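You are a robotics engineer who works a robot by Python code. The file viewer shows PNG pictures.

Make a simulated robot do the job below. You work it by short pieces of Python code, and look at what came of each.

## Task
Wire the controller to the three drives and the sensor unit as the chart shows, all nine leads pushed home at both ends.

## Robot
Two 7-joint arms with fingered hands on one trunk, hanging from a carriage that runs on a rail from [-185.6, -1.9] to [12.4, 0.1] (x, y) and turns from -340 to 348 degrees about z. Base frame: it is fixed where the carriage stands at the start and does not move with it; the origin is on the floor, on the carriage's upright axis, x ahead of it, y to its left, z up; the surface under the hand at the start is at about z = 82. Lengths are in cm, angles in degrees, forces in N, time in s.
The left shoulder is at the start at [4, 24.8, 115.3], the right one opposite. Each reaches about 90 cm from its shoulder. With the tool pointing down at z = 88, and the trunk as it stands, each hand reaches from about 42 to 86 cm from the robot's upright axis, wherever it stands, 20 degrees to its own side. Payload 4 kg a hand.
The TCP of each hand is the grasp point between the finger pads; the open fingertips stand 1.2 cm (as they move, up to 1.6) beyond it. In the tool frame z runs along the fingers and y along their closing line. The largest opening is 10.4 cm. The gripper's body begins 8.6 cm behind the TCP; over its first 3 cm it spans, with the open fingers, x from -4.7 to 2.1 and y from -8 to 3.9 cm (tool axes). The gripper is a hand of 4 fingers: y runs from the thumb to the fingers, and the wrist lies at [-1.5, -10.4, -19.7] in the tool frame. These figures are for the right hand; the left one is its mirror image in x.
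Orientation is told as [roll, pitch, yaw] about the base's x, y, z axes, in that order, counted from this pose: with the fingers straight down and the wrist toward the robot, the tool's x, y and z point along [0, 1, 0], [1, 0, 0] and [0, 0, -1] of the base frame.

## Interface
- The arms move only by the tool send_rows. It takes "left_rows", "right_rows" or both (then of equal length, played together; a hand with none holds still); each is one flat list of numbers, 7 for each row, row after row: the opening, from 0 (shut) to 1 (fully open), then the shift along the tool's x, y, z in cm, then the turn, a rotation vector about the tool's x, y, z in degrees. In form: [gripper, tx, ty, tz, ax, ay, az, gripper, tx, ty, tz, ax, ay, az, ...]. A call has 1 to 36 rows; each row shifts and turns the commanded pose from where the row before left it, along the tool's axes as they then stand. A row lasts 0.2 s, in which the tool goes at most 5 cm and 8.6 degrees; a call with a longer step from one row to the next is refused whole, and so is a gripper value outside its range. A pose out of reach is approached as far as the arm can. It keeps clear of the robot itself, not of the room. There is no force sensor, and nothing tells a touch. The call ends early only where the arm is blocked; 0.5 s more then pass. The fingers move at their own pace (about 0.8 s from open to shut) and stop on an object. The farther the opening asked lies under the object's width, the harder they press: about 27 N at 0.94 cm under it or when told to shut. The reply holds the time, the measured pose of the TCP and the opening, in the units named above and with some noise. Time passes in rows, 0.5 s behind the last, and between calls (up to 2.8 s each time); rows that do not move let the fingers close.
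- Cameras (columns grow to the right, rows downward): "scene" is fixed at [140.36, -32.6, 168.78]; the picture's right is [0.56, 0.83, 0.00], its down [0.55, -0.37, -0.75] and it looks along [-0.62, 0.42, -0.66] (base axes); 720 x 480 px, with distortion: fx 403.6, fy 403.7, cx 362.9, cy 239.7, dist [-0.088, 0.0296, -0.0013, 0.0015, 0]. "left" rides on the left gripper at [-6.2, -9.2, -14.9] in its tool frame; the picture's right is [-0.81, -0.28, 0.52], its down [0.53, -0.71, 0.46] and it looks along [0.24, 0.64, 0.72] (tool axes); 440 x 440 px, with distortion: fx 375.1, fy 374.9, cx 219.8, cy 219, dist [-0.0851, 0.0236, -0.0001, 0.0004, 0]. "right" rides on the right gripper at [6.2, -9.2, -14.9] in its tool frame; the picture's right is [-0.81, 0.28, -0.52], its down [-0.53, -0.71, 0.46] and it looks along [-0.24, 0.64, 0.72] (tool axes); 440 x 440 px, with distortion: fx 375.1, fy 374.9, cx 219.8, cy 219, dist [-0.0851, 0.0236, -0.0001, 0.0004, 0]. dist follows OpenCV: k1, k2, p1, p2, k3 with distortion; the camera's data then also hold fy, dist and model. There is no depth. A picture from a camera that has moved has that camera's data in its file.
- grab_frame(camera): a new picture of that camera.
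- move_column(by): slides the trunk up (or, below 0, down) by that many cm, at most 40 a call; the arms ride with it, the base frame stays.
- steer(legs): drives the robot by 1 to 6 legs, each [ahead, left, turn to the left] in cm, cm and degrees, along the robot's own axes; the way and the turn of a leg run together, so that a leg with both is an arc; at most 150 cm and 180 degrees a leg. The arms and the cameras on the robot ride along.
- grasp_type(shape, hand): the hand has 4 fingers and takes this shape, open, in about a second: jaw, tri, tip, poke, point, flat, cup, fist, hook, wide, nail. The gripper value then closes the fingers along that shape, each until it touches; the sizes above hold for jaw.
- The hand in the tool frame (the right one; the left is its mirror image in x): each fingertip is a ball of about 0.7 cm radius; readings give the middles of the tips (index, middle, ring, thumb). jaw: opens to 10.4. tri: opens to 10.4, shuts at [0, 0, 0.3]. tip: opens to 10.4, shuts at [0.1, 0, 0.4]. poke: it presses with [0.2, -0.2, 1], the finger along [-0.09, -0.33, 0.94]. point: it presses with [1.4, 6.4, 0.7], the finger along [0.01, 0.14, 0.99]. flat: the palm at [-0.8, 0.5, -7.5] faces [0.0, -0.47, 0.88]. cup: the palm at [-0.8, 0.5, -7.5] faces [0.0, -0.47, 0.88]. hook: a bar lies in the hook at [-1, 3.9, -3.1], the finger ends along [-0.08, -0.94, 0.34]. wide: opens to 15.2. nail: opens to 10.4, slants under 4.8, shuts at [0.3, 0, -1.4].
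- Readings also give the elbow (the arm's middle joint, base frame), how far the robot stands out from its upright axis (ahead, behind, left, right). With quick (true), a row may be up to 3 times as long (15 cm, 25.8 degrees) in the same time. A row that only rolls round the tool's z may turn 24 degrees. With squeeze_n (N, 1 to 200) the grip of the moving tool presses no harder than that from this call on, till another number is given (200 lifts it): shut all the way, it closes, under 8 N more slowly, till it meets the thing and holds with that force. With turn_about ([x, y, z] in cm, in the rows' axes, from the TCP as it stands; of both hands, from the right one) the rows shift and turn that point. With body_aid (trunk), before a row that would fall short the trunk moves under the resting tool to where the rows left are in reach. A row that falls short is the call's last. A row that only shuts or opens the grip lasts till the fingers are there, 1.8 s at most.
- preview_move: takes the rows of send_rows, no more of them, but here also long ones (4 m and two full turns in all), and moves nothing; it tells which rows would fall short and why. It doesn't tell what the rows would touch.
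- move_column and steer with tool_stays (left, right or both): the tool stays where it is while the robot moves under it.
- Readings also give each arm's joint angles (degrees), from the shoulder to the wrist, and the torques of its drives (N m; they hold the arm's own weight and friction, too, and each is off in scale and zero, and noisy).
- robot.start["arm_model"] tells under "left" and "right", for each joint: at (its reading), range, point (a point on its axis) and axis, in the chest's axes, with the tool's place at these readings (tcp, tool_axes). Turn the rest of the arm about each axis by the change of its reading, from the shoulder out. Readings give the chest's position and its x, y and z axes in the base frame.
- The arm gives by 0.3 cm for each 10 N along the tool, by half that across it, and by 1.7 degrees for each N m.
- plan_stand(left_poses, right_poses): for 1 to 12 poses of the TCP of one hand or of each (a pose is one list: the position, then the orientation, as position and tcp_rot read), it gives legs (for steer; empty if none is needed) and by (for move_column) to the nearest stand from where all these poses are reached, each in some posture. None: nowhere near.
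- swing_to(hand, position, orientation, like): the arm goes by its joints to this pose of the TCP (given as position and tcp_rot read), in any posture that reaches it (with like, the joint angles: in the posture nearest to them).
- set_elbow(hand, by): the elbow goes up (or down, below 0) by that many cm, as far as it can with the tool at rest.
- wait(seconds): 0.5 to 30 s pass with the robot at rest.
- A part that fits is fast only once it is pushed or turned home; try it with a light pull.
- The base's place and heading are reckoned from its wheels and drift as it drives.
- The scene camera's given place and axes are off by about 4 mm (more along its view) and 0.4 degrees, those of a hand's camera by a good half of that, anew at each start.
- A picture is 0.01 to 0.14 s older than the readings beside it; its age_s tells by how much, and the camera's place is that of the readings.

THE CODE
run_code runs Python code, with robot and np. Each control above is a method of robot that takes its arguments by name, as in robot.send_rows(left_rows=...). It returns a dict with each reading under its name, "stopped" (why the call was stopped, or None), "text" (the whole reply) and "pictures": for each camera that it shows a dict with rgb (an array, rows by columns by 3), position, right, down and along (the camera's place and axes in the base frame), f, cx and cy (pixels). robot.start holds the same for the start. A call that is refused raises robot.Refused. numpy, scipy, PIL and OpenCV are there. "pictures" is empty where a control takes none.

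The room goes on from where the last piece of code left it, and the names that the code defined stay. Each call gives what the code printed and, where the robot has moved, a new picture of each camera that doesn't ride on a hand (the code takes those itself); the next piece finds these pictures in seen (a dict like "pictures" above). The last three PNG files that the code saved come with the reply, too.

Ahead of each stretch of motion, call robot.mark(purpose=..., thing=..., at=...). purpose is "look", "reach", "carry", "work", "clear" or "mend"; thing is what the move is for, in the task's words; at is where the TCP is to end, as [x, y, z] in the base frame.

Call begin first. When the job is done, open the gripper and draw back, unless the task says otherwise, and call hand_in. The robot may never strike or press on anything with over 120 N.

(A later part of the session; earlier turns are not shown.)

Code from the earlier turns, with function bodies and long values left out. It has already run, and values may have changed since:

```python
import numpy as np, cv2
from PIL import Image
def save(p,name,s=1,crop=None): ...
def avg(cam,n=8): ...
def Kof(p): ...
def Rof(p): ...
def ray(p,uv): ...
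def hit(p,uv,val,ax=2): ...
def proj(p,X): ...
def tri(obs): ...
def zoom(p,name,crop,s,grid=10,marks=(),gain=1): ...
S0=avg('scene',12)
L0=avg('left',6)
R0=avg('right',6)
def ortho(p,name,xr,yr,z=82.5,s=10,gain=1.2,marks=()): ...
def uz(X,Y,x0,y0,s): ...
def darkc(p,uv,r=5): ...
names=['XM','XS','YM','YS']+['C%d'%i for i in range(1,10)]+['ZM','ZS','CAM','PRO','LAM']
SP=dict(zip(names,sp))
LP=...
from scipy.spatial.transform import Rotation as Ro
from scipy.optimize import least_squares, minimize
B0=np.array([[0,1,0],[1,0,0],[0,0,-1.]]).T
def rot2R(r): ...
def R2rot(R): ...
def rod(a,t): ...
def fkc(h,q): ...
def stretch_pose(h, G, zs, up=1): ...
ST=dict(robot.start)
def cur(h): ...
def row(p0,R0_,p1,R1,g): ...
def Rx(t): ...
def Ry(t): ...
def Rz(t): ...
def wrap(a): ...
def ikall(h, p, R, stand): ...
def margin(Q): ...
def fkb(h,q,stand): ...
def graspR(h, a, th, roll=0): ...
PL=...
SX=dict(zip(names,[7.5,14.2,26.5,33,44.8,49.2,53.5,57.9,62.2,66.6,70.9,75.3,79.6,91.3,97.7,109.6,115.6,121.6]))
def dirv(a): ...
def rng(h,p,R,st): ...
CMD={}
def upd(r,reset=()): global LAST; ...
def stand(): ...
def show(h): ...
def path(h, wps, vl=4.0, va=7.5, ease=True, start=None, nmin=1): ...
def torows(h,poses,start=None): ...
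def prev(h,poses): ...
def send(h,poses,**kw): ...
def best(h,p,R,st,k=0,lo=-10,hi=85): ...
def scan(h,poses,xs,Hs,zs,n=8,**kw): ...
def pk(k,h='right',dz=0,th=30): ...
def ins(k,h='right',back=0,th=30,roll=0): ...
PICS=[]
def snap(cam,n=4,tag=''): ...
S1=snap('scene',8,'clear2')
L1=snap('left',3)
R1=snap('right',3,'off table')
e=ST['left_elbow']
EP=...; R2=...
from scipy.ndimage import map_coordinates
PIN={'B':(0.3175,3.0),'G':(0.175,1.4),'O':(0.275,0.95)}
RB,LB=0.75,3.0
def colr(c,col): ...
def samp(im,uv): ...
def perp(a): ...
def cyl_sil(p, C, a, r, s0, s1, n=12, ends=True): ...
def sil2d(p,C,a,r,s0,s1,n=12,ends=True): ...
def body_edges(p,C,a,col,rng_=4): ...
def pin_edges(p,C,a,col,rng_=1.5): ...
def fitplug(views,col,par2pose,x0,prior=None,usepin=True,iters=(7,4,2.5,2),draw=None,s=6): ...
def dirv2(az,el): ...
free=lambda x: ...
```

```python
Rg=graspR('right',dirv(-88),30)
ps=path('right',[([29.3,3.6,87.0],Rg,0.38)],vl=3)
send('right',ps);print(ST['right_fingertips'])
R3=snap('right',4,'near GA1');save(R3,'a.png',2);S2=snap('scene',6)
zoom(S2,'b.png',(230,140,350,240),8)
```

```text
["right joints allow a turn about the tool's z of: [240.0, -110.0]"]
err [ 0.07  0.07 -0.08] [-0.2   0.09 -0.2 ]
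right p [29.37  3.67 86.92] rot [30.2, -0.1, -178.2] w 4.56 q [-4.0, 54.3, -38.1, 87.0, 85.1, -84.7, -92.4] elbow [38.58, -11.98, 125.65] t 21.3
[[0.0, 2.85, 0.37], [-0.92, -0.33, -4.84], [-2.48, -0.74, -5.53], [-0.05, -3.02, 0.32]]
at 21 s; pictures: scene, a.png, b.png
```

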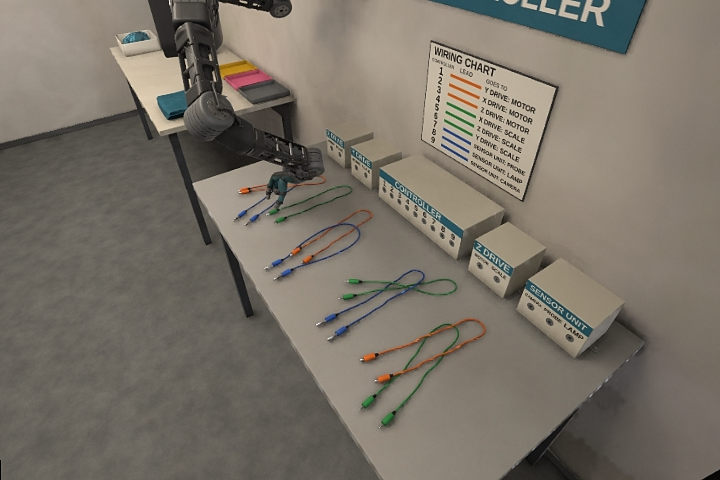

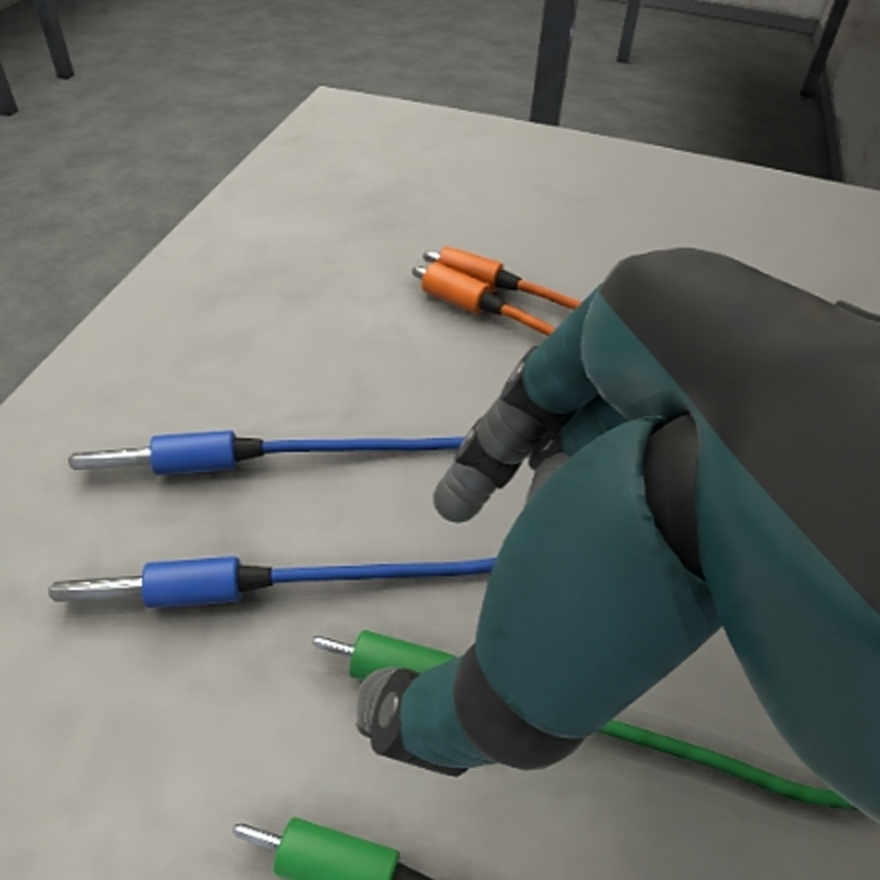

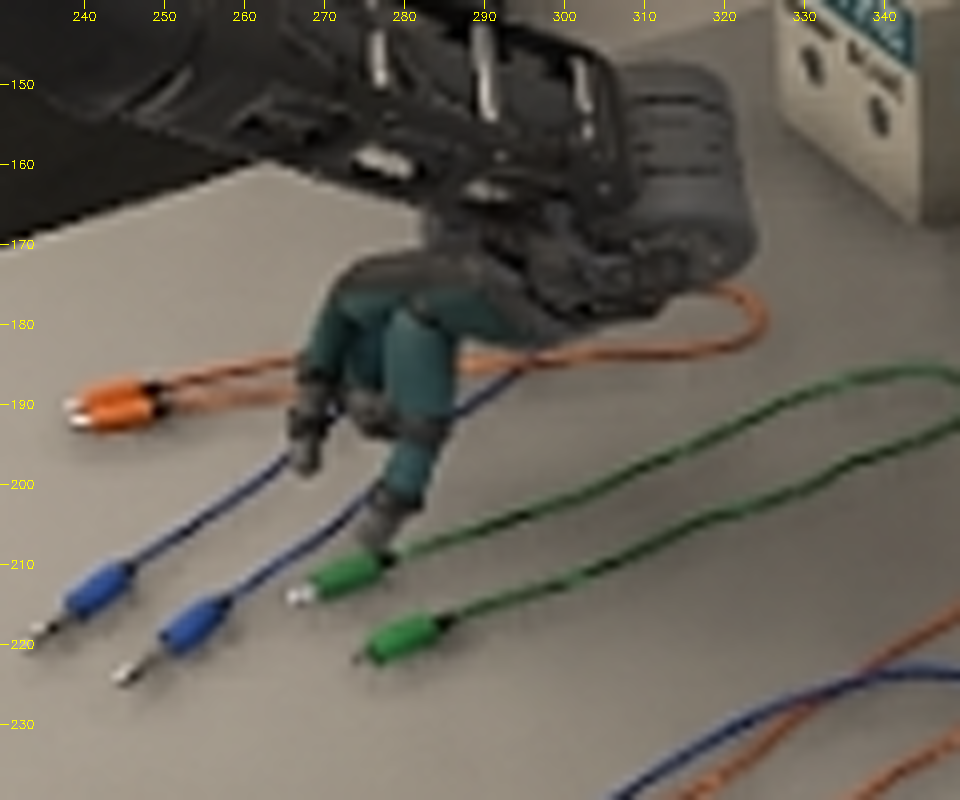

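```python
def cyl_sil(p,C,a,r,s0,s1,n=12,ends=True):
    v=p['position']-C;w=v-(v@a)*a;D=np.linalg.norm(w);w/=D;u=np.cross(a,w);ph=np.arccos(r/D)
    X=[];N=[]
    for sg in(1,-1):
        nn=np.cos(ph)*w+sg*np.sin(ph)*u
        for s in np.linspace(s0+.07*(s1-s0),s1-.07*(s1-s0),n): X.append(C+s*a+r*nn);N.append((a,nn))
    if ends:
        for s,sg in((s1,1),(s0,-1)):
            vis=sg>0 and ((v-s*a)@a)>0
            for t in np.linspace(-1,1,9)*np.radians(60 if sg>0 else 40):
                nn=(-1 if vis else 1)*np.cos(t)*w+np.sin(t)*u
                X.append(C+s*a+r*nn);N.append((np.cross(a,nn),sg*a))
    return np.array(X),N
RB,LB=0.675,2.7
OBS={}
def key(p): return id(p)
def obs(p,name,uv,sig): OBS[(key(p),name)]=(p,name,np.array(uv,float),sig)
res={}
for k,col,x0 in [('BA2','B',[29.3,-3.8,83,-65]),('BA1','B',[24.7,-6.4,83,-65]),('GA1','G',[29.8,3.1,83,-89]),('GA2','G',[35.1,3.1,83,-88]),('OA2','O',[12.3,-.5,83,-100]),('OA1','O',[10.8,-.3,83,-100])]:
    o=[]
    for p in (R2,R3):
        if (k,p is R2) in(('GA2',True),('GA1',False)): continue
        x,C,a,info=fitplug([p],col,free,x0);print(k,x,info,proj(p,C));obs(p,k,proj(p,C),.3 if k[0]!='O' else .6);o.append((p,proj(p,C)))
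    if len(o)==2: print('  tri',tri(o))
for k,(u,v) in dict(BA2=[(11.0,333.9),(24.2,295.6)],BA1=[(20.7,276.7),(34,230.3)]).items(): print(k,tri([(R2,np.array(u)),(R3,np.array(v))]))
print(proj(R3,[R3['tcp'][0]+R3['tcp'][1]@t for t in R3['tips']]))
zoom(R3,'a.png',(150,200,270,400),5)
```

```text
BA2 [ 29.44  -3.48  83.56 -64.88] n 51 mad 0.23 mean -0.11 [ 69.01 330.16]
BA2 [ 29.45  -3.67  83.26 -65.15] n 51 mad 0.16 mean -0.08 [ 96.78 290.46]
  tri (array([29.11, -4.04, 82.48]), [array([-0.2, -0.1]), array([0.2, 0.1])])
BA1 [ 25.04  -5.89  83.76 -64.34] n 50 mad 0.12 mean -0.06 [ 72.59 272.82]
BA1 [ 25.05  -6.12  83.37 -64.33] n 54 mad 0.14 mean -0.05 [ 97.46 225.69]
  tri (array([24.41, -6.69, 82.44]), [array([-0.1, -0. ]), array([0.1, 0.1])])
GA1 [ 29.9    3.31  83.6  -87.62] n 57 mad 0.16 mean -0.05 [149.13 367.02]
GA2 [ 35.14   3.3   83.3  -88.08] n 36 mad 0.13 mean 0.02 [168.51 431.45]
OA2 [  13.96    0.15   84.58 -105.42] n 41 mad 0.14 mean 0.03 [189.46 194.96]
OA2 [  17.52    1.01   87.01 -125.05] n 34 mad 0.61 mean -0.02 [233.16 140.95]
  tri (array([13.35, -0.05, 83.87]), [array([0.5, 0.4]), array([-0.6, -0.5])])
OA1 [ 12.32   0.19  84.33 -98.8 ] n 44 mad 0.22 mean 0.05 [196.04 185.85]
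OA1 [  12.19   -0.14   83.69 -100.71] n 40 mad 0.22 mean -0.03 [235.22 134.38]
  tri (array([10.37, -0.57, 82.34]), [array([-0.1, -0.1]), array([0.1, 0.1])])
BA2 (array([31.03, -7.94, 82.69]), [array([0., 0.]), array([-0., -0.])])
BA1 (array([ 26.43, -10.55,  82.62]), [array([-0.1, -0. ]), array([0.1, 0. ])])
[[227.81 251.8 ]
 [296.49 274.06]
 [337.45 296.32]
 [194.49 353.82]]
at 21 s; pictures: a.png
```

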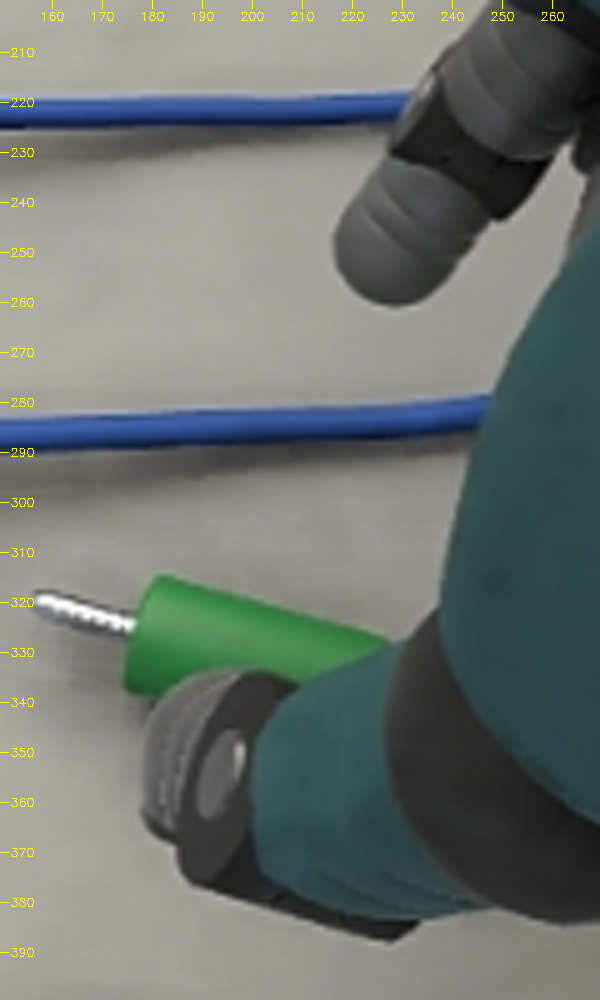

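```python
RB,LB=0.70,2.8
def blobc(p,uv,col,r=None):
    # centre of a plug body: colour mask, cable removed by opening
    s=8;u,v=np.round(uv).astype(int);R_=22;H,W=p['rgb'].shape[:2]
    x0,y0=max(0,u-R_),max(0,v-R_);im=cv2.resize(p['rgb'][y0:v+R_,x0:u+R_].astype(np.float32),None,fx=s,fy=s,interpolation=cv2.INTER_CUBIC)
    k=colr(im,col)*(im.sum(-1)+40);yy,xx=np.mgrid[:k.shape[0],:k.shape[1]];cu,cv_=(uv[0]-x0+.5)*s-.5,(uv[1]-y0+.5)*s-.5
    top=np.percentile(k[np.hypot(xx-cu,yy-cv_)<7*s],92);bg=np.median(k);m=(k>(top+bg)/2).astype(np.uint8)
    dt=cv2.distanceTransform(m,cv2.DIST_L2,5);rr=int(dt.max()*.7)
    m=cv2.morphologyEx(m,cv2.MORPH_OPEN,cv2.getStructuringElement(cv2.MORPH_ELLIPSE,(2*rr+1,2*rr+1)))
    n,lab,stt,cen=cv2.connectedComponentsWithStats(m);i=1+np.argmin(np.hypot(cen[1:,0]-cu,cen[1:,1]-cv_))
    return (cen[i]+.5)/s-.5+[x0,y0]
for p,t in((S0,'scene'),(L0,'left'),(R0,'right')): p['cam']=t;p['ep']=0
Rh=PICS[0];Lh=PICS[1];print(Rh['tag'],Lh['tag'])
OBS={k:v for k,v in OBS.items() if v[1]!='OA2'}
for k,v in PL.items():
    if k[:2]=='OA': continue
    X=np.array([v[0],v[1],82.5]);uv=blobc(S1,proj(S1,X),k[0]);obs(S0,k,uv,.35)
    X=hit(S1,uv,83.0)
    for p in (R0,Rh,L0,Lh,L1):
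        q=proj(p,X);d=Rof(p)[2]@(X-p['position'])
        if d>10 and 14<q[0]<426 and 14<q[1]<426 and (np.hypot(*(q-220))<300):
            try:
                w=blobc(p,q,k[0]);c=p['rgb'][int(w[1]),int(w[0])]
                if np.linalg.norm(w-q)<8 and colr(c,k[0])>.08: obs(p,k,w,.4);print(k,p.get('tag'),p['cam'],w,w-q)
            except Exception as e: pass
for k in names: obs(S0,k,SP[k],.25)
for k in LP: obs(L0,k,LP[k],.4)
obs(R1,'XM',darkc(R1,(410.6,10.3),9),.5)
zoom(R1,'a.png',(120,110,160,160),14);zoom(R2,'b.png',(120,70,165,110),14);zoom(R3,'c.png',(140,25,185,65),14)
```

```text
start high start high
BC1 None right [ 68.98 214.9 ] [5.59 1.73]
BC1 start high right [ 49.9  256.17] [5.16 0.87]
BC2 None right [ 84.66 192.61] [5.35 2.  ]
BC2 start high right [ 63.26 235.86] [4.75 0.98]
OC1 None right [123.27 130.2 ] [5.05 2.53]
OC1 start high right [ 98.59 177.38] [4.87 1.65]
OC1 start high left [405.68  81.11] [ 0.46 -0.85]
OC1  left [384.7  321.08] [ 0.5 -2.3]
OC2 None right [123.27 130.2 ] [4.91 3.24]
OC2 start high right [ 98.57 177.36] [4.7 2.3]
OC2 start high left [405.68  81.11] [ 1.27 -0.61]
OC2  left [384.7  321.08] [ 1.09 -2.04]
GC1 None right [156.69 140.62] [3.19 1.67]
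GC1 start high right [128.17 184.66] [3.38 0.95]
GC1 start high left [425.31  55.9 ] [-0.45 -0.07]
GC1  left [399.08 300.1 ] [-0.35 -1.37]
GC2 start high right [133.67 166.59] [3.24 1.04]
GC2 start high left [403.25  48.12] [-0.42 -0.1 ]
GC2  left [383.06 291.82] [-0.21 -1.44]
at 21 s; pictures: a.png, b.png, c.png
```

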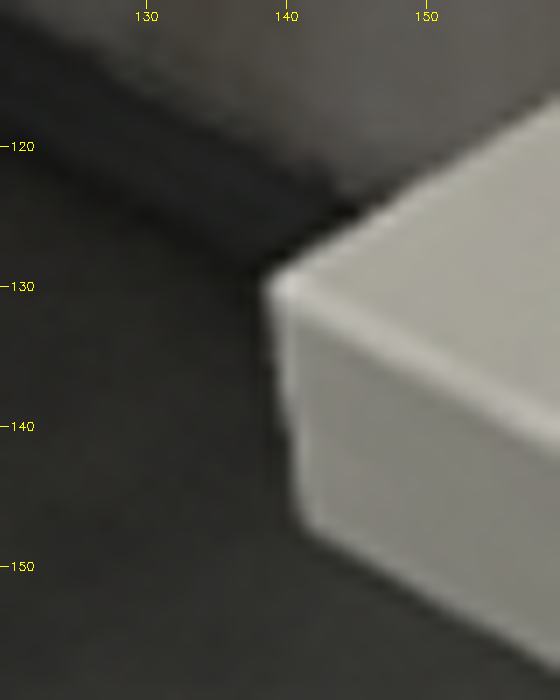

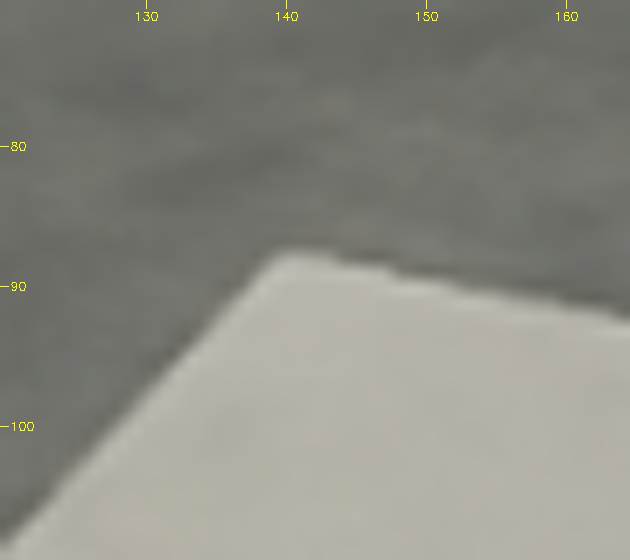

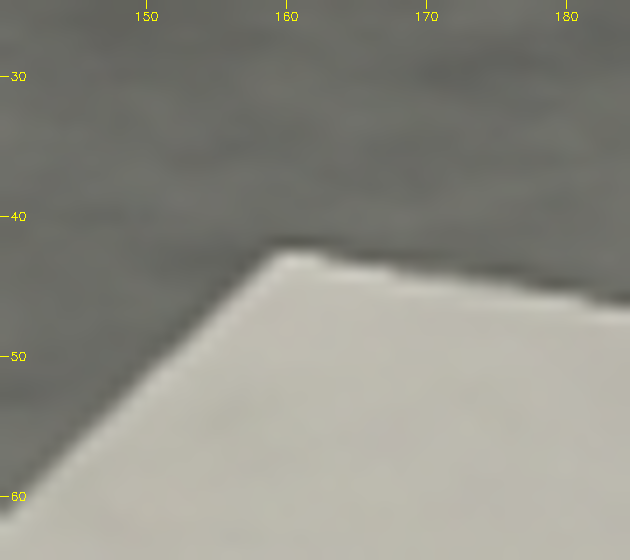

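```python
OBS={k:v for k,v in OBS.items() if v[1]!='OC1'}
obs(R1,'corner',(138.8,129.9),.7);obs(R2,'corner',(139.7,87.4),.7);obs(R3,'corner',(159.6,42.3),.7);obs(S0,'corner',(192.6,183.0),.6)
TIPOBS=[('right',R3['tips'][0],np.array([228.7,248.4]),1.2)]
CAMN={'right':dict(t=np.array([6.2,-9.2,-14.9])),'left':dict(t=np.array([-6.2,-9.2,-14.9]))}
for h,p in (('right',R3),('left',L1)):
    CAMN[h]['R']=Rof(p)@p['tcp'][1];print(h,CAMN[h]['R'],p['tcp'][1].T@(p['position']-p['tcp'][0]))
for p in PICS:
    if p['cam']=='right': print(Ro.from_matrix((Rof(p)@p['tcp'][1])@CAMN['right']['R'].T).as_rotvec(degrees=True),p['tcp'][1].T@(p['position']-p['tcp'][0]))
def rv(v): return Ro.from_rotvec(v,degrees=True).as_matrix()
def corr(p,cal,ep=None,noise=None):
    q=dict(p);Rc=Rof(p);pos=p['position']+Rc.T@cal[:3];Rc=rv(cal[3:6])@Rc
    if noise is not None: pos=pos+noise[:3];Rc=Rc@rv(noise[3:]).T
    if ep is not None:
        c=np.array([p['stand'][0],p['stand'][1],0]);Re=Rz(ep[2]);pos=c+Re@(pos-c)+[ep[0],ep[1],0];Rc=Rc@Re.T
    q['position']=pos;q['right'],q['down'],q['along']=Rc;return q
def fproj(p,X):
    Y=(np.atleast_2d(X)-p['position'])@np.array([p['right'],p['down'],p['along']]).T;n=Y[:,:2]/Y[:,2:];r2=(n**2).sum(1);k=p['dist'];rad=1+k[0]*r2+k[1]*r2**2
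    return np.c_[(n[:,0]*rad+2*k[2]*n[:,0]*n[:,1]+k[3]*(r2+2*n[:,0]**2))*p['f']+p['cx'],(n[:,1]*rad+k[2]*(r2+2*n[:,1]**2)+2*k[3]*n[:,0]*n[:,1])*p['fy']+p['cy']]
def toolcam(h):
    b=R0 if h=='right' else L0;q={k:b[k] for k in('f','fy','cx','cy','dist')};q['position']=CAMN[h]['t'];q['right'],q['down'],q['along']=CAMN[h]['R'];return q
BAS={}
def BA(verbose=True):
    global CAL,EPC,SOCK,BAS,ZP
    O=list(OBS.values());pics={key(o[0]):o[0] for o in O};cnt={}
    for o in O: cnt[o[1]]=cnt.get(o[1],0)+1
    O=[o for o in O if cnt[o[1]]>1 or o[1] in names];pts=sorted({o[1] for o in O if o[1] not in names})
    V={}
    def add(n,v0,sig): V[n]=(np.array(v0,float),np.array(sig,float))
    add('scene',np.zeros(6),[.4,.4,.8,.4,.4,.4]);add('right',np.zeros(6),[.22,.22,.4,.23,.23,.23]);add('left',np.zeros(6),[.22,.22,.4,.23,.23,.23])
    for e in sorted({p['ep'] for p in pics.values()}-{0}): add(('ep',e),np.zeros(3),[.3,.2,.4])
    for k,p in pics.items():
        if p['cam']!='scene': add(('n',k),np.zeros(6),[.08]*3+[.08]*3)
    add('zp',[82.7],[1]);add('line',[40.5,0,87],[2,.03,2]);add('cs',[45,4.36],[3,.3])
    for k in names:
        if k[0]!='C' or k=='CAM': add('x'+k,[SX[k]],[3])
    for k in pts:
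        o=[o for o in O if o[1]==k];X=tri([(a[0],a[2]) for a in o])[0]
        if k in PL: add(k,X[:2],[9,9])
        else: add(k,X,[9,9,9])
    idx={};i=0
    for n,(v,s) in V.items(): idx[n]=slice(i,i+len(v));i+=len(v)
    x0=np.concatenate([v for v,s in V.values()]);sg=np.concatenate([s for v,s in V.values()])
    xi=x0.copy()
    for n in V:
        if n in BAS: xi[idx[n]]=BAS[n]
    def pt(x,k):
        if k in names:
            xx=x[idx['x'+k]][0] if 'x'+k in idx else x[idx['cs']][0]+x[idx['cs']][1]*(int(k[1])-1);l=x[idx['line']];return np.array([xx,l[0]+l[1]*(xx-60),l[2]])
        return np.r_[x[idx[k]],x[idx['zp']]] if k in PL else x[idx[k]]
    grp={k:[o for o in O if key(o[0])==k] for k in pics}
    def res(x,raw=False):
        out=[];lab=[]
        for k,p in pics.items():
            if not grp[k]: continue
            q=corr(p,x[idx[p['cam']]],x[idx[('ep',p['ep'])]] if p['ep'] and p['cam']!='scene' else None,x[idx[('n',k)]] if p['cam']!='scene' else None)
            d=fproj(q,np.array([pt(x,o[1]) for o in grp[k]]))-np.array([o[2] for o in grp[k]])
            if raw: lab+=[(p['cam'],p.get('tag'),o[1],np.round(e,1)) for o,e in zip(grp[k],d) if np.linalg.norm(e)>2*o[3]]
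            out.append((d/np.array([o[3] for o in grp[k]])[:,None]).ravel())
        for h,t,uv,s in TIPOBS: out.append((fproj(corr(toolcam(h),x[idx[h]]),t)[0]-uv)/s)
        if raw: return lab
        return np.concatenate(out+[(x-x0)/sg])
    r=least_squares(res,xi,loss='soft_l1',f_scale=2,x_scale=sg,max_nfev=25);x=r.x;sd=np.sqrt(np.diag(np.linalg.inv(r.jac.T@r.jac)))
    BAS={n:x[idx[n]] for n in V};CAL={c:BAS[c] for c in('scene','left','right')};EPC={n[1]:BAS[n] for n in V if n[0]=='ep'};SOCK={k:pt(x,k) for k in names};ZP=BAS['zp'][0]
    if verbose:
        print('cost',round(r.cost,1),'n',len(r.fun)-len(x))
        for n in V:
            if n[0]!='n' and (verbose>1 or n not in pts): print(n,np.round(x[idx[n]],3 if n=='line' else 2).tolist(),'+-',np.round(sd[idx[n]],2).tolist())
        print(res(x,True))
BA(2)
```

```text
right [[-0.81  0.28 -0.52]
 [-0.53 -0.71  0.46]
 [-0.24  0.64  0.72]] [  6.21  -9.02 -14.84]
left [[-0.81 -0.28  0.52]
 [ 0.53 -0.71  0.46]
 [ 0.24  0.64  0.73]] [ -6.16  -9.1  -15.03]
[-0.05 -0.08  0.03] [  6.15  -9.17 -14.95]
[ 0.02 -0.01 -0.18] [  6.09  -9.18 -14.95]
[-0.06 -0.02 -0.03] [  6.14  -9.12 -14.95]
[0. 0. 0.] [  6.21  -9.02 -14.84]
cost 14.4 n 136
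scene [-0.12, 0.15, -0.29, 0.3, 0.15, 0.15] +- [0.31, 0.31, 0.43, 0.14, 0.14, 0.17]
right [0.01, 0.06, 0.04, -0.05, 0.21, 0.08] +- [0.09, 0.09, 0.21, 0.14, 0.14, 0.16]
left [0.07, -0.11, -0.09, 0.05, -0.15, 0.02] +- [0.18, 0.19, 0.19, 0.13, 0.14, 0.13]
('ep', 1) [0.08, 0.03, 0.09] +- [0.2, 0.17, 0.25]
zp [82.57] +- [0.24]
line [39.887, 0.009, 86.727] +- [0.19, 0.0, 0.25]
cs [45.26, 4.32] +- [0.19, 0.02]
xXM [8.6] +- [0.24]
xXS [15.21] +- [0.27]
xYM [27.22] +- [0.24]
xYS [33.63] +- [0.23]
xZM [91.51] +- [0.26]
xZS [97.97] +- [0.27]
xCAM [109.81] +- [0.3]
xPRO [115.87] +- [0.32]
xLAM [121.89] +- [0.33]
BA1 [24.69, -6.57] +- [0.2, 0.15]
BA2 [29.31, -3.94] +- [0.19, 0.15]
BC1 [80.74, -3.35] +- [0.17, 0.15]
BC2 [85.86, -3.19] +- [0.19, 0.16]
GA1 [29.75, 3.09] +- [0.2, 0.16]
GA2 [35.13, 3.29] +- [0.19, 0.17]
GC1 [105.72, -8.25] +- [0.24, 0.18]
GC2 [111.4, -6.97] +- [0.26, 0.19]
OA1 [10.84, -0.52] +- [0.28, 0.15]
OC2 [102.89, -1.78] +- [0.23, 0.18]
corner [-6.34, -15.94, 81.78] +- [0.21, 0.15, 0.2]
[('scene', None, 'OC2', array([-0.9,  0.1]))]
at 21 s; pictures: none, as the robot has not moved
```

```python
def meanR(Rs): return Ro.from_matrix(np.array(Rs)).mean().as_matrix()
CAMN['right']['R']=meanR([np.array([[-0.81,0.28,-0.52],[-0.53,-0.71,0.46],[-0.24,0.64,0.72]])]*0+[Rof(p)@p['tcp'][1] for p in PICS if p['cam']=='right']+[Rof(R0)@B0])
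CAMN['left']['R']=np.diag([-1,1,1])@CAMN['right']['R']@np.diag([-1,1,1])
print(CAMN['right']['R'].round(4).tolist())
def tcam(p):
    # the picture with its (calibrated) camera in the tool frame
    q=corr(toolcam(p['cam']),CAL[p['cam']]);q['rgb']=p['rgb'];return q
def toolpose(p,usecmd=True):
    h=p['cam'];Rc=Rof(p).T@CAMN[h]['R'];R=meanR([Rc,p['tcp'][1]]);pc=p['position']-R@CAMN[h]['t']
    return (p['cmd'][0] if usecmd else (pc+p['tcp'][0])/2),R
def wcam(p,usecmd=True):
    t,R=toolpose(p,usecmd);q=tcam(p);M=np.array([q['right'],q['down'],q['along']])@R.T
    q['position']=t+R@q['position'];q['right'],q['down'],q['along']=M;return q
ontable=lambda x:(np.array([x[0],x[1],ZP]),dirv(x[2]))
for p in (R2,R3):
    for k,x0 in (('GA1',[29.75,3.1,-88]),('GA2',[35.1,3.3,-88]),('BA2',[29.3,-3.9,-65])):
        if k=='GA2' and p is R2: continue
        print(k,fitplug([wcam(p)],k[0],ontable,x0)[::3], fitplug([wcam(p)],k[0],free,[x0[0],x0[1],82.6,x0[2]])[::3])
```

```text
[[-0.8106, 0.2746, -0.5172], [-0.5325, -0.7131, 0.4561], [-0.2435, 0.6451, 0.7243]]
GA1 (array([ 29.76,   2.93, -87.38]), 'n 57 mad 0.18 mean -0.00') (array([ 29.76,   2.93,  82.57, -87.4 ]), 'n 57 mad 0.18 mean 0.00')
BA2 (array([ 29.32,  -4.1 , -64.98]), 'n 50 mad 0.25 mean -0.09') (array([ 29.31,  -4.11,  82.53, -64.94]), 'n 50 mad 0.24 mean -0.10')
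GA1 (array([ 29.71,   2.9 , -88.16]), 'n 40 mad 0.14 mean -0.01') (array([ 29.22,   2.64,  81.52, -87.22]), 'n 41 mad 0.15 mean 0.11')
GA2 (array([ 35.12,   3.13, -88.02]), 'n 36 mad 0.15 mean 0.03') (array([ 35.13,   3.13,  82.62, -88.02]), 'n 36 mad 0.16 mean 0.01')
BA2 (array([ 29.25,  -4.14, -65.13]), 'n 50 mad 0.17 mean -0.05') (array([ 29.27,  -4.11,  82.63, -65.09]), 'n 51 mad 0.17 mean -0.06')
at 21 s; pictures: none, as the robot has not moved
```

```python
TIPC=np.array([0,-0.05,0.38])
def pickpose(h,C,az,th=30,s=-0.5,dz=0.05):
    a=dirv(az);R=graspR(h,a,th);return np.array(C)+s*a+[0,0,dz]-R@TIPC,R
ZP=82.6
pp,Rg=pickpose('right',[29.73,2.92,ZP],-87.6)
robot.mark(purpose='reach',thing='green lead, first plug',at=pp.tolist())
ps=path('right',[(pp+[0,0,1.5],Rg,0.22),(pp,Rg,0.22)],vl=1.5)
send('right',ps);print(ST['right_fingertips'])
Ra=snap('right',3,'around GA1');save(Ra,'a.png',2)
send('right',[(pp,Rg,0.0)]);print(ST['right_fingertips'])
Rb=snap('right',3,'grip GA1');save(Rb,'b.png',2)
```

```text
["right joints allow a turn about the tool's z of: [260.0, -100.0]"]
err [0.01 0.09 0.01] [-0.2  -0.11 -0.  ]
right p [29.66  3.7  82.99] rot [30.2, 0.1, -177.6] w 2.57 q [-1.0, 48.8, -40.4, 77.4, 82.1, -84.2, -97.3] elbow [36.99, -10.44, 123.02] t 22.6
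[[0.09, 1.11, 0.17], [-0.91, -0.39, -4.85], [-2.49, -0.77, -5.72], [0.23, -1.46, 0.1]]
["right joints allow a turn about the tool's z of: [260.0, -100.0]"]
err [0.02 0.23 0.09] [-0.2  -0.01  0.  ]
right p [29.67  3.84 83.07] rot [30.2, 0.0, -177.6] w 1.39 q [-1.0, 48.8, -40.3, 77.5, 82.2, -84.3, -97.2] elbow [36.99, -10.44, 123.02] t 23.6
[[0.24, 0.86, 0.21], [-0.85, -0.26, -5.72], [-2.57, -0.51, -6.51], [0.22, -1.15, 0.17]]
at 24 s; pictures: scene, a.png, b.png
```

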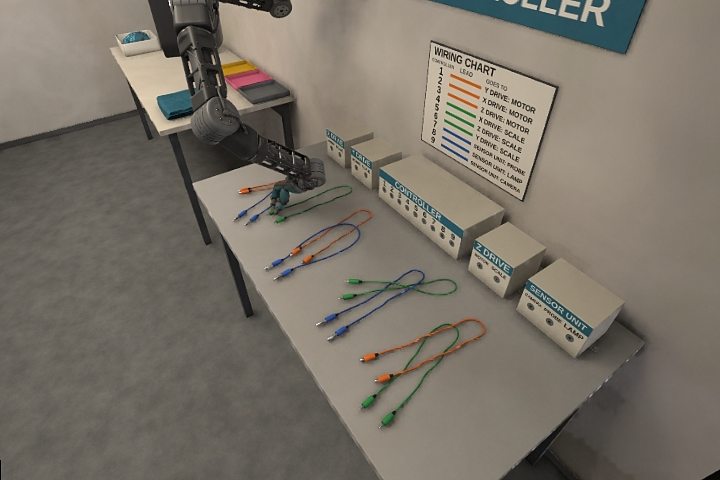

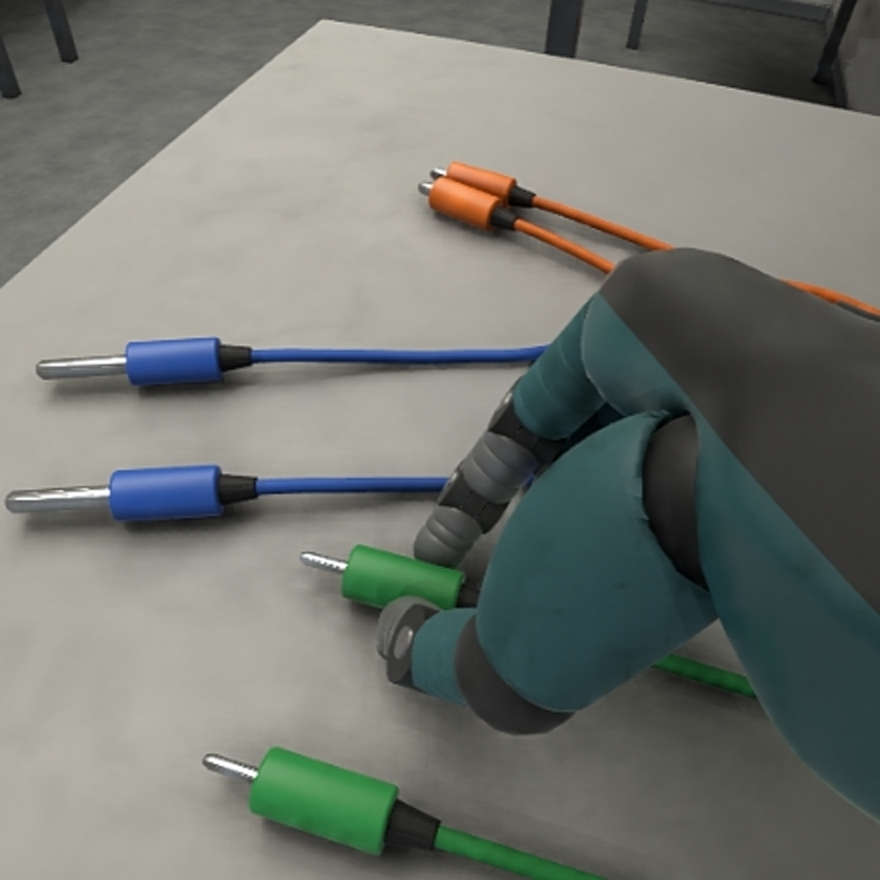

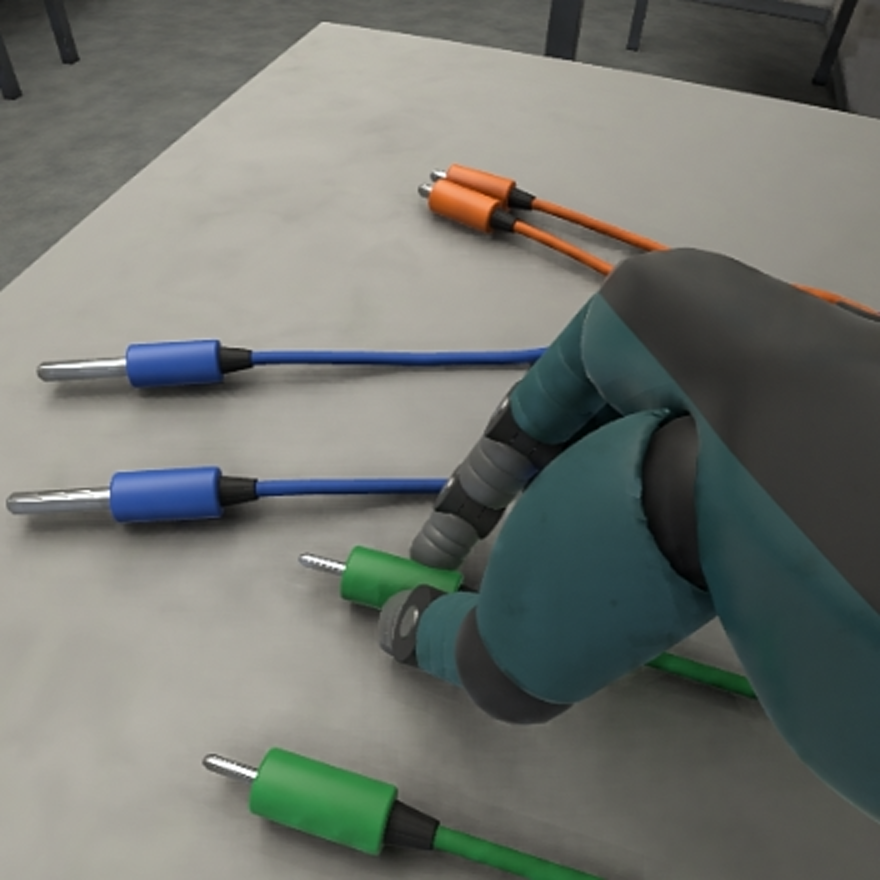

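```python
ims=[]
for p in (Ra,Rb):
    ims.append(zoom(p,None,(140,230,260,350),6,marks=proj(tcam(p),p['tips'][[0,3]])))
print(ST['right_joint torques'])
robot.mark(purpose='carry',thing='green lead, first plug',at=[15.2,30,88])
send('right',path('right',[(pp+[0,0,3],Rg,0)],vl=1.2));print(ST['right_fingertips'],ST['right_joint torques'])
Rc=snap('right',3,'lift GA1');ims.append(zoom(Rc,None,(140,230,260,350),6,marks=proj(tcam(Rc),Rc['tips'][[0,3]])))
Image.fromarray(np.hstack(ims)).save('a.png')
S2=snap('scene',6);zoom(S2,'b.png',(250,170,320,230),12)
```

```text
[4.08, 7.39, 2.99, 2.2, 0.23, 0.22, -0.22]
["right joints allow a turn about the tool's z of: [240.0, -110.0]"]
err [-0.18  0.02  0.02] [-0.2  -0.01 -0.  ]
right p [29.47  3.63 86.  ] rot [30.2, 0.0, -177.6] w 1.26 q [-3.4, 53.0, -38.6, 84.8, 84.1, -84.8, -93.8] elbow [38.38, -11.83, 125.13] t 24.9
[[0.13, 1.03, 0.32], [-0.86, -0.16, -5.99], [-2.5, -0.35, -6.56], [0.14, -1.17, 0.25]] [4.52, 9.45, 5.06, 3.22, 0.72, -0.51, -0.01]
at 25 s; pictures: scene, b.png
```

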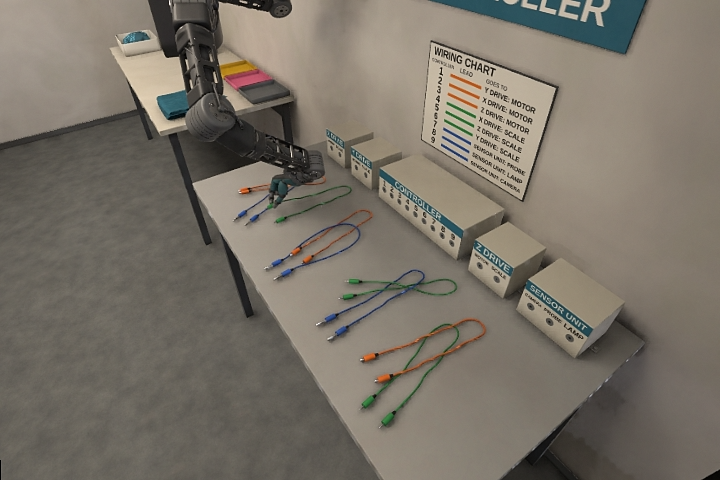

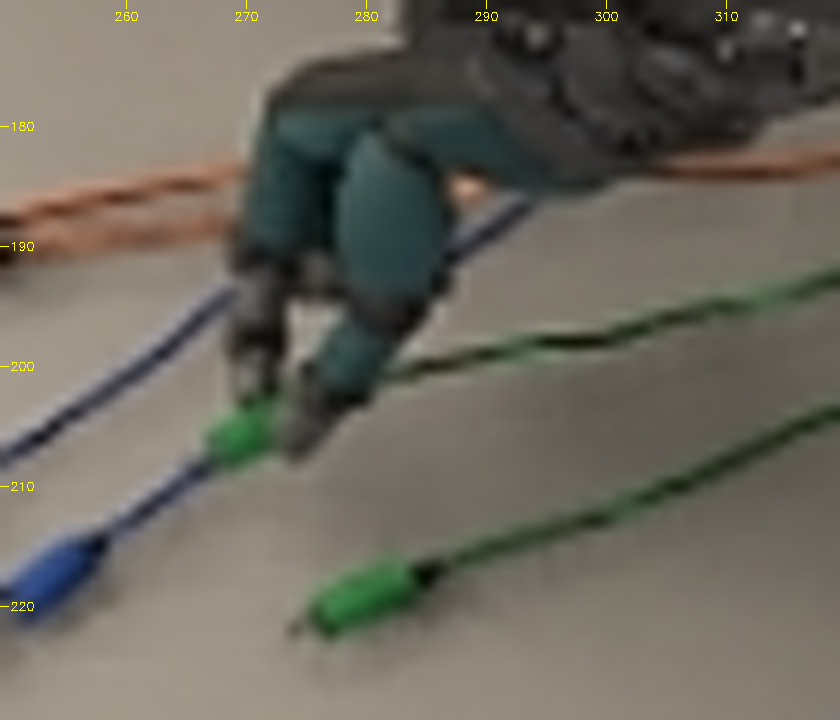

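View /workdir/runs/start0/a.png

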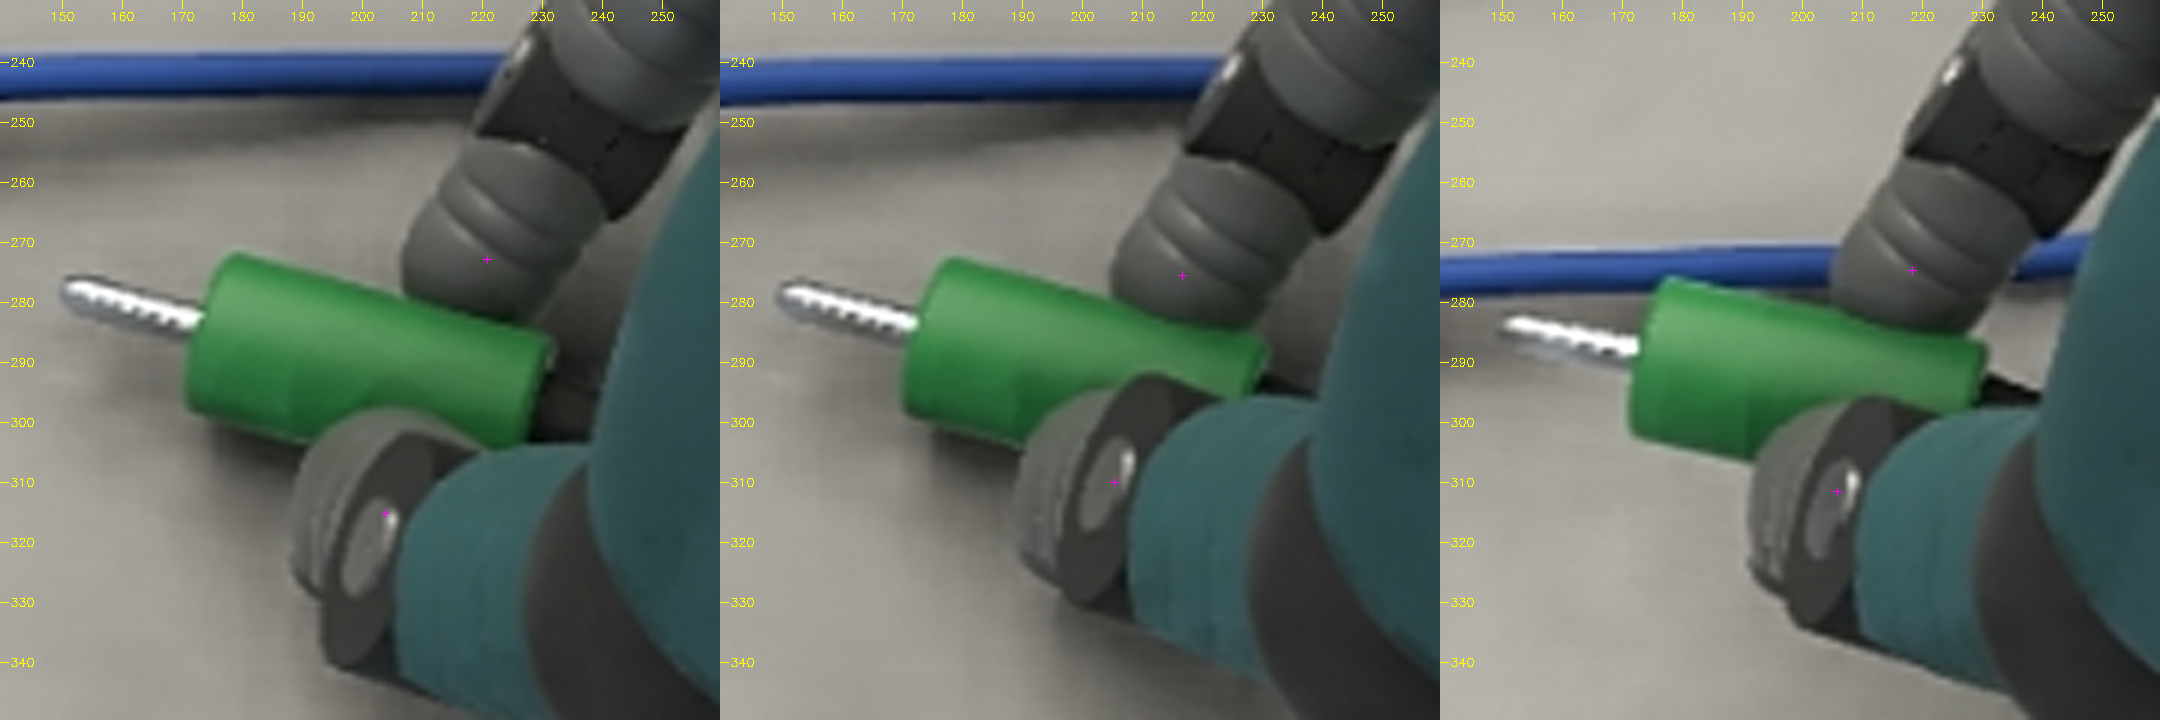

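```python
def inhand_par(h):
    sx=1 if h=='right' else -1
    def f(x):
        th,yw=np.radians(x[3]),np.radians(x[4]);return np.array(x[:3]),np.array([sx*np.cos(th)*np.cos(yw),np.sin(yw),np.sin(th)*np.cos(yw)])
    return f
for p in (Ra,Rb,Rc):
    print(p['tag'],p['tips'][[0,3]].ravel())
    print(' free',fitplug([tcam(p)],'G',inhand_par('right'),[.4,-.05,.7,30,0],draw='a.png' if p is Rc else None)[::3])
    for yy in (0,):
        pr=lambda x:np.array([(x[1]-p['tips'][[0,3],1].mean())/.01,x[4]/.1])
        print(' y=mid',fitplug([tcam(p)],'G',inhand_par('right'),[.4,-.05,.7,30,0],prior=pr,draw='b.png' if p is Rc else None)[::3])
t,R=toolpose(Ra);print('expected',R.T@(np.array([29.73,2.92,82.6])-t))
```

```text
around GA1 [ 0.09  1.11  0.17  0.23 -1.46  0.1 ]
 free (array([ 0.49, -0.11,  0.72, 30.38,  0.5 ]), 'n 49 mad 0.18 mean 0.02')
 y=mid (array([ 0.53, -0.17,  0.62, 29.42,  0.  ]), 'n 49 mad 0.18 mean -0.10')
grip GA1 [ 0.24  0.86  0.21  0.22 -1.15  0.17]
 free (array([ 0.47, -0.11,  0.81, 29.22, -0.01]), 'n 45 mad 0.18 mean 0.00')
 y=mid (array([ 0.49, -0.14,  0.75, 29.22,  0.  ]), 'n 45 mad 0.22 mean -0.02')
lift GA1 [ 0.13  1.03  0.32  0.14 -1.17  0.25]
 free (array([ 0.31, -0.01,  1.11, 30.07, -3.19]), 'n 38 mad 0.14 mean -0.02')
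 y=mid (array([ 0.31, -0.07,  1.  , 35.07, -0.  ]), 'n 36 mad 0.20 mean 0.01')
expected [ 0.41 -0.05  0.67]
at 25 s; pictures: a.png, b.png
```

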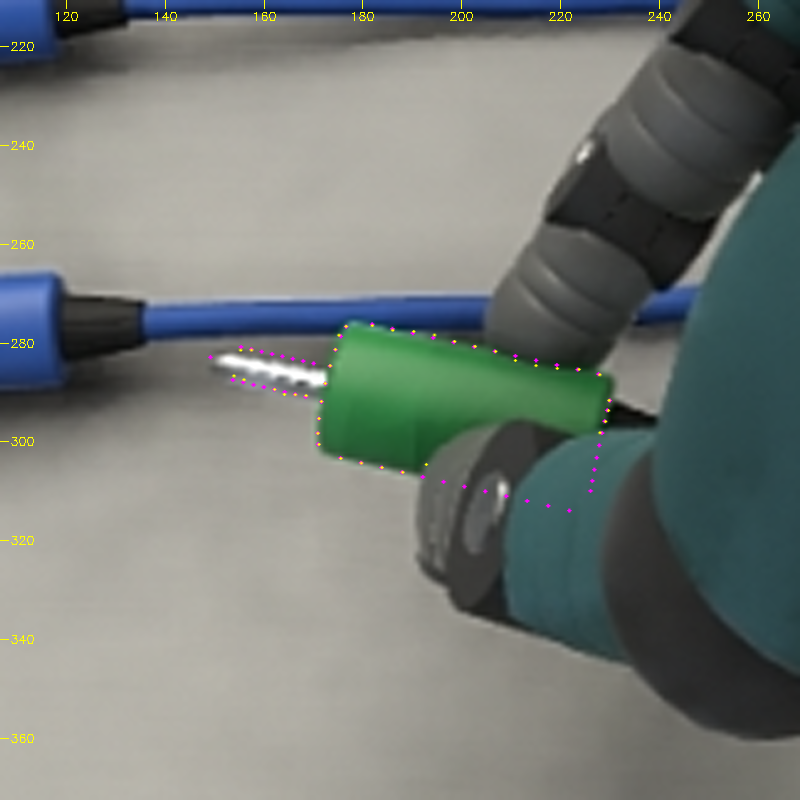

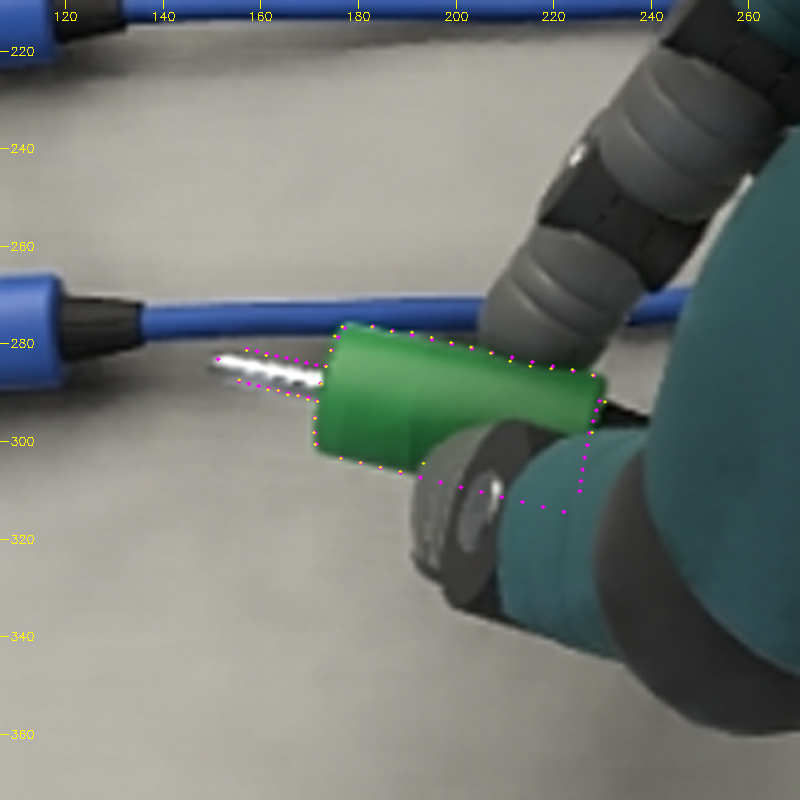

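```python
AZ=90.55;AX=dirv(AZ)
def carry(h,az0,pe,Re,turn,th=30,zmid=91.5,mids=None,az1=None):
    # from the lifted pose to pe,Re; the plug turns by `turn` sign about the vertical
    p0,R0_=CMD[h];az1=AZ if az1 is None else az1;d=(az1-az0)%360
    if turn<0: d-=360
    n=max(2,int(abs(d)//40)+1);w=[]
    Rend=graspR(h,dirv(az1),th);dR=Ro.from_matrix(Rend.T@Re).as_rotvec();Rst=graspR(h,dirv(az0),th);dR0=Ro.from_matrix(Rst.T@R0_).as_rotvec()
    for i in range(1,n+1):
        f=i/n;e=f*f*(3-2*f)*.5+.5*f
        p=p0+(pe-p0)*e;p[2]=p0[2]+(pe[2]-p0[2])*f+(zmid-(p0[2]+pe[2])/2)*np.sin(np.pi*f)**.7 if i<n else pe[2]
        if mids is not None: p[:2]+=np.array(mids)*np.sin(np.pi*f)
        w.append((p,graspR(h,dirv(az0+d*f),th)@Ro.from_rotvec(dR0*(1-f)+dR*f).as_matrix(),None))
    return w
Re=graspR('right',AX,30);pe=np.array([15.3,29,88])
ps=path('right',carry('right',-87.6,pe,Re,-1))
if prev('right',ps):
    robot.mark(purpose='carry',thing='green lead, first plug to X DRIVE SCALE',at=pe.tolist())
    send('right',ps);print(ST['right_fingertips'])
    Rd=snap('right',4,'far XS');save(Rd,'a.png',2)
    print(fitplug([tcam(Rd)],'G',inhand_par('right'),[.3,-.05,1,32,0],draw='b.png')[::3])
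```

```text
preview: 26 every row is in reach
["right joints allow a turn about the tool's z of: [80.0, -200.0]"]
err [-0.03  0.    0.1 ] [ 0.   -0.2  -0.05]
right p [15.27 29.   88.1 ] rot [30.0, -0.2, 0.5] w 0.0 q [-10.6, 20.2, -48.8, 99.4, 137.7, 79.1, -39.1] elbow [21.96, -11.21, 115.12] t 31.2
[[0.53, -1.15, -0.28], [-0.84, -0.19, -5.75], [-2.57, -0.54, -6.4], [-0.77, 0.76, -0.3]]
(array([ 0.3 , -0.05,  1.  , 32.  ,  0.  ]), 'n 0 mad -1.00 mean 0.00')
at 31 s; pictures: scene, a.png, b.png
```

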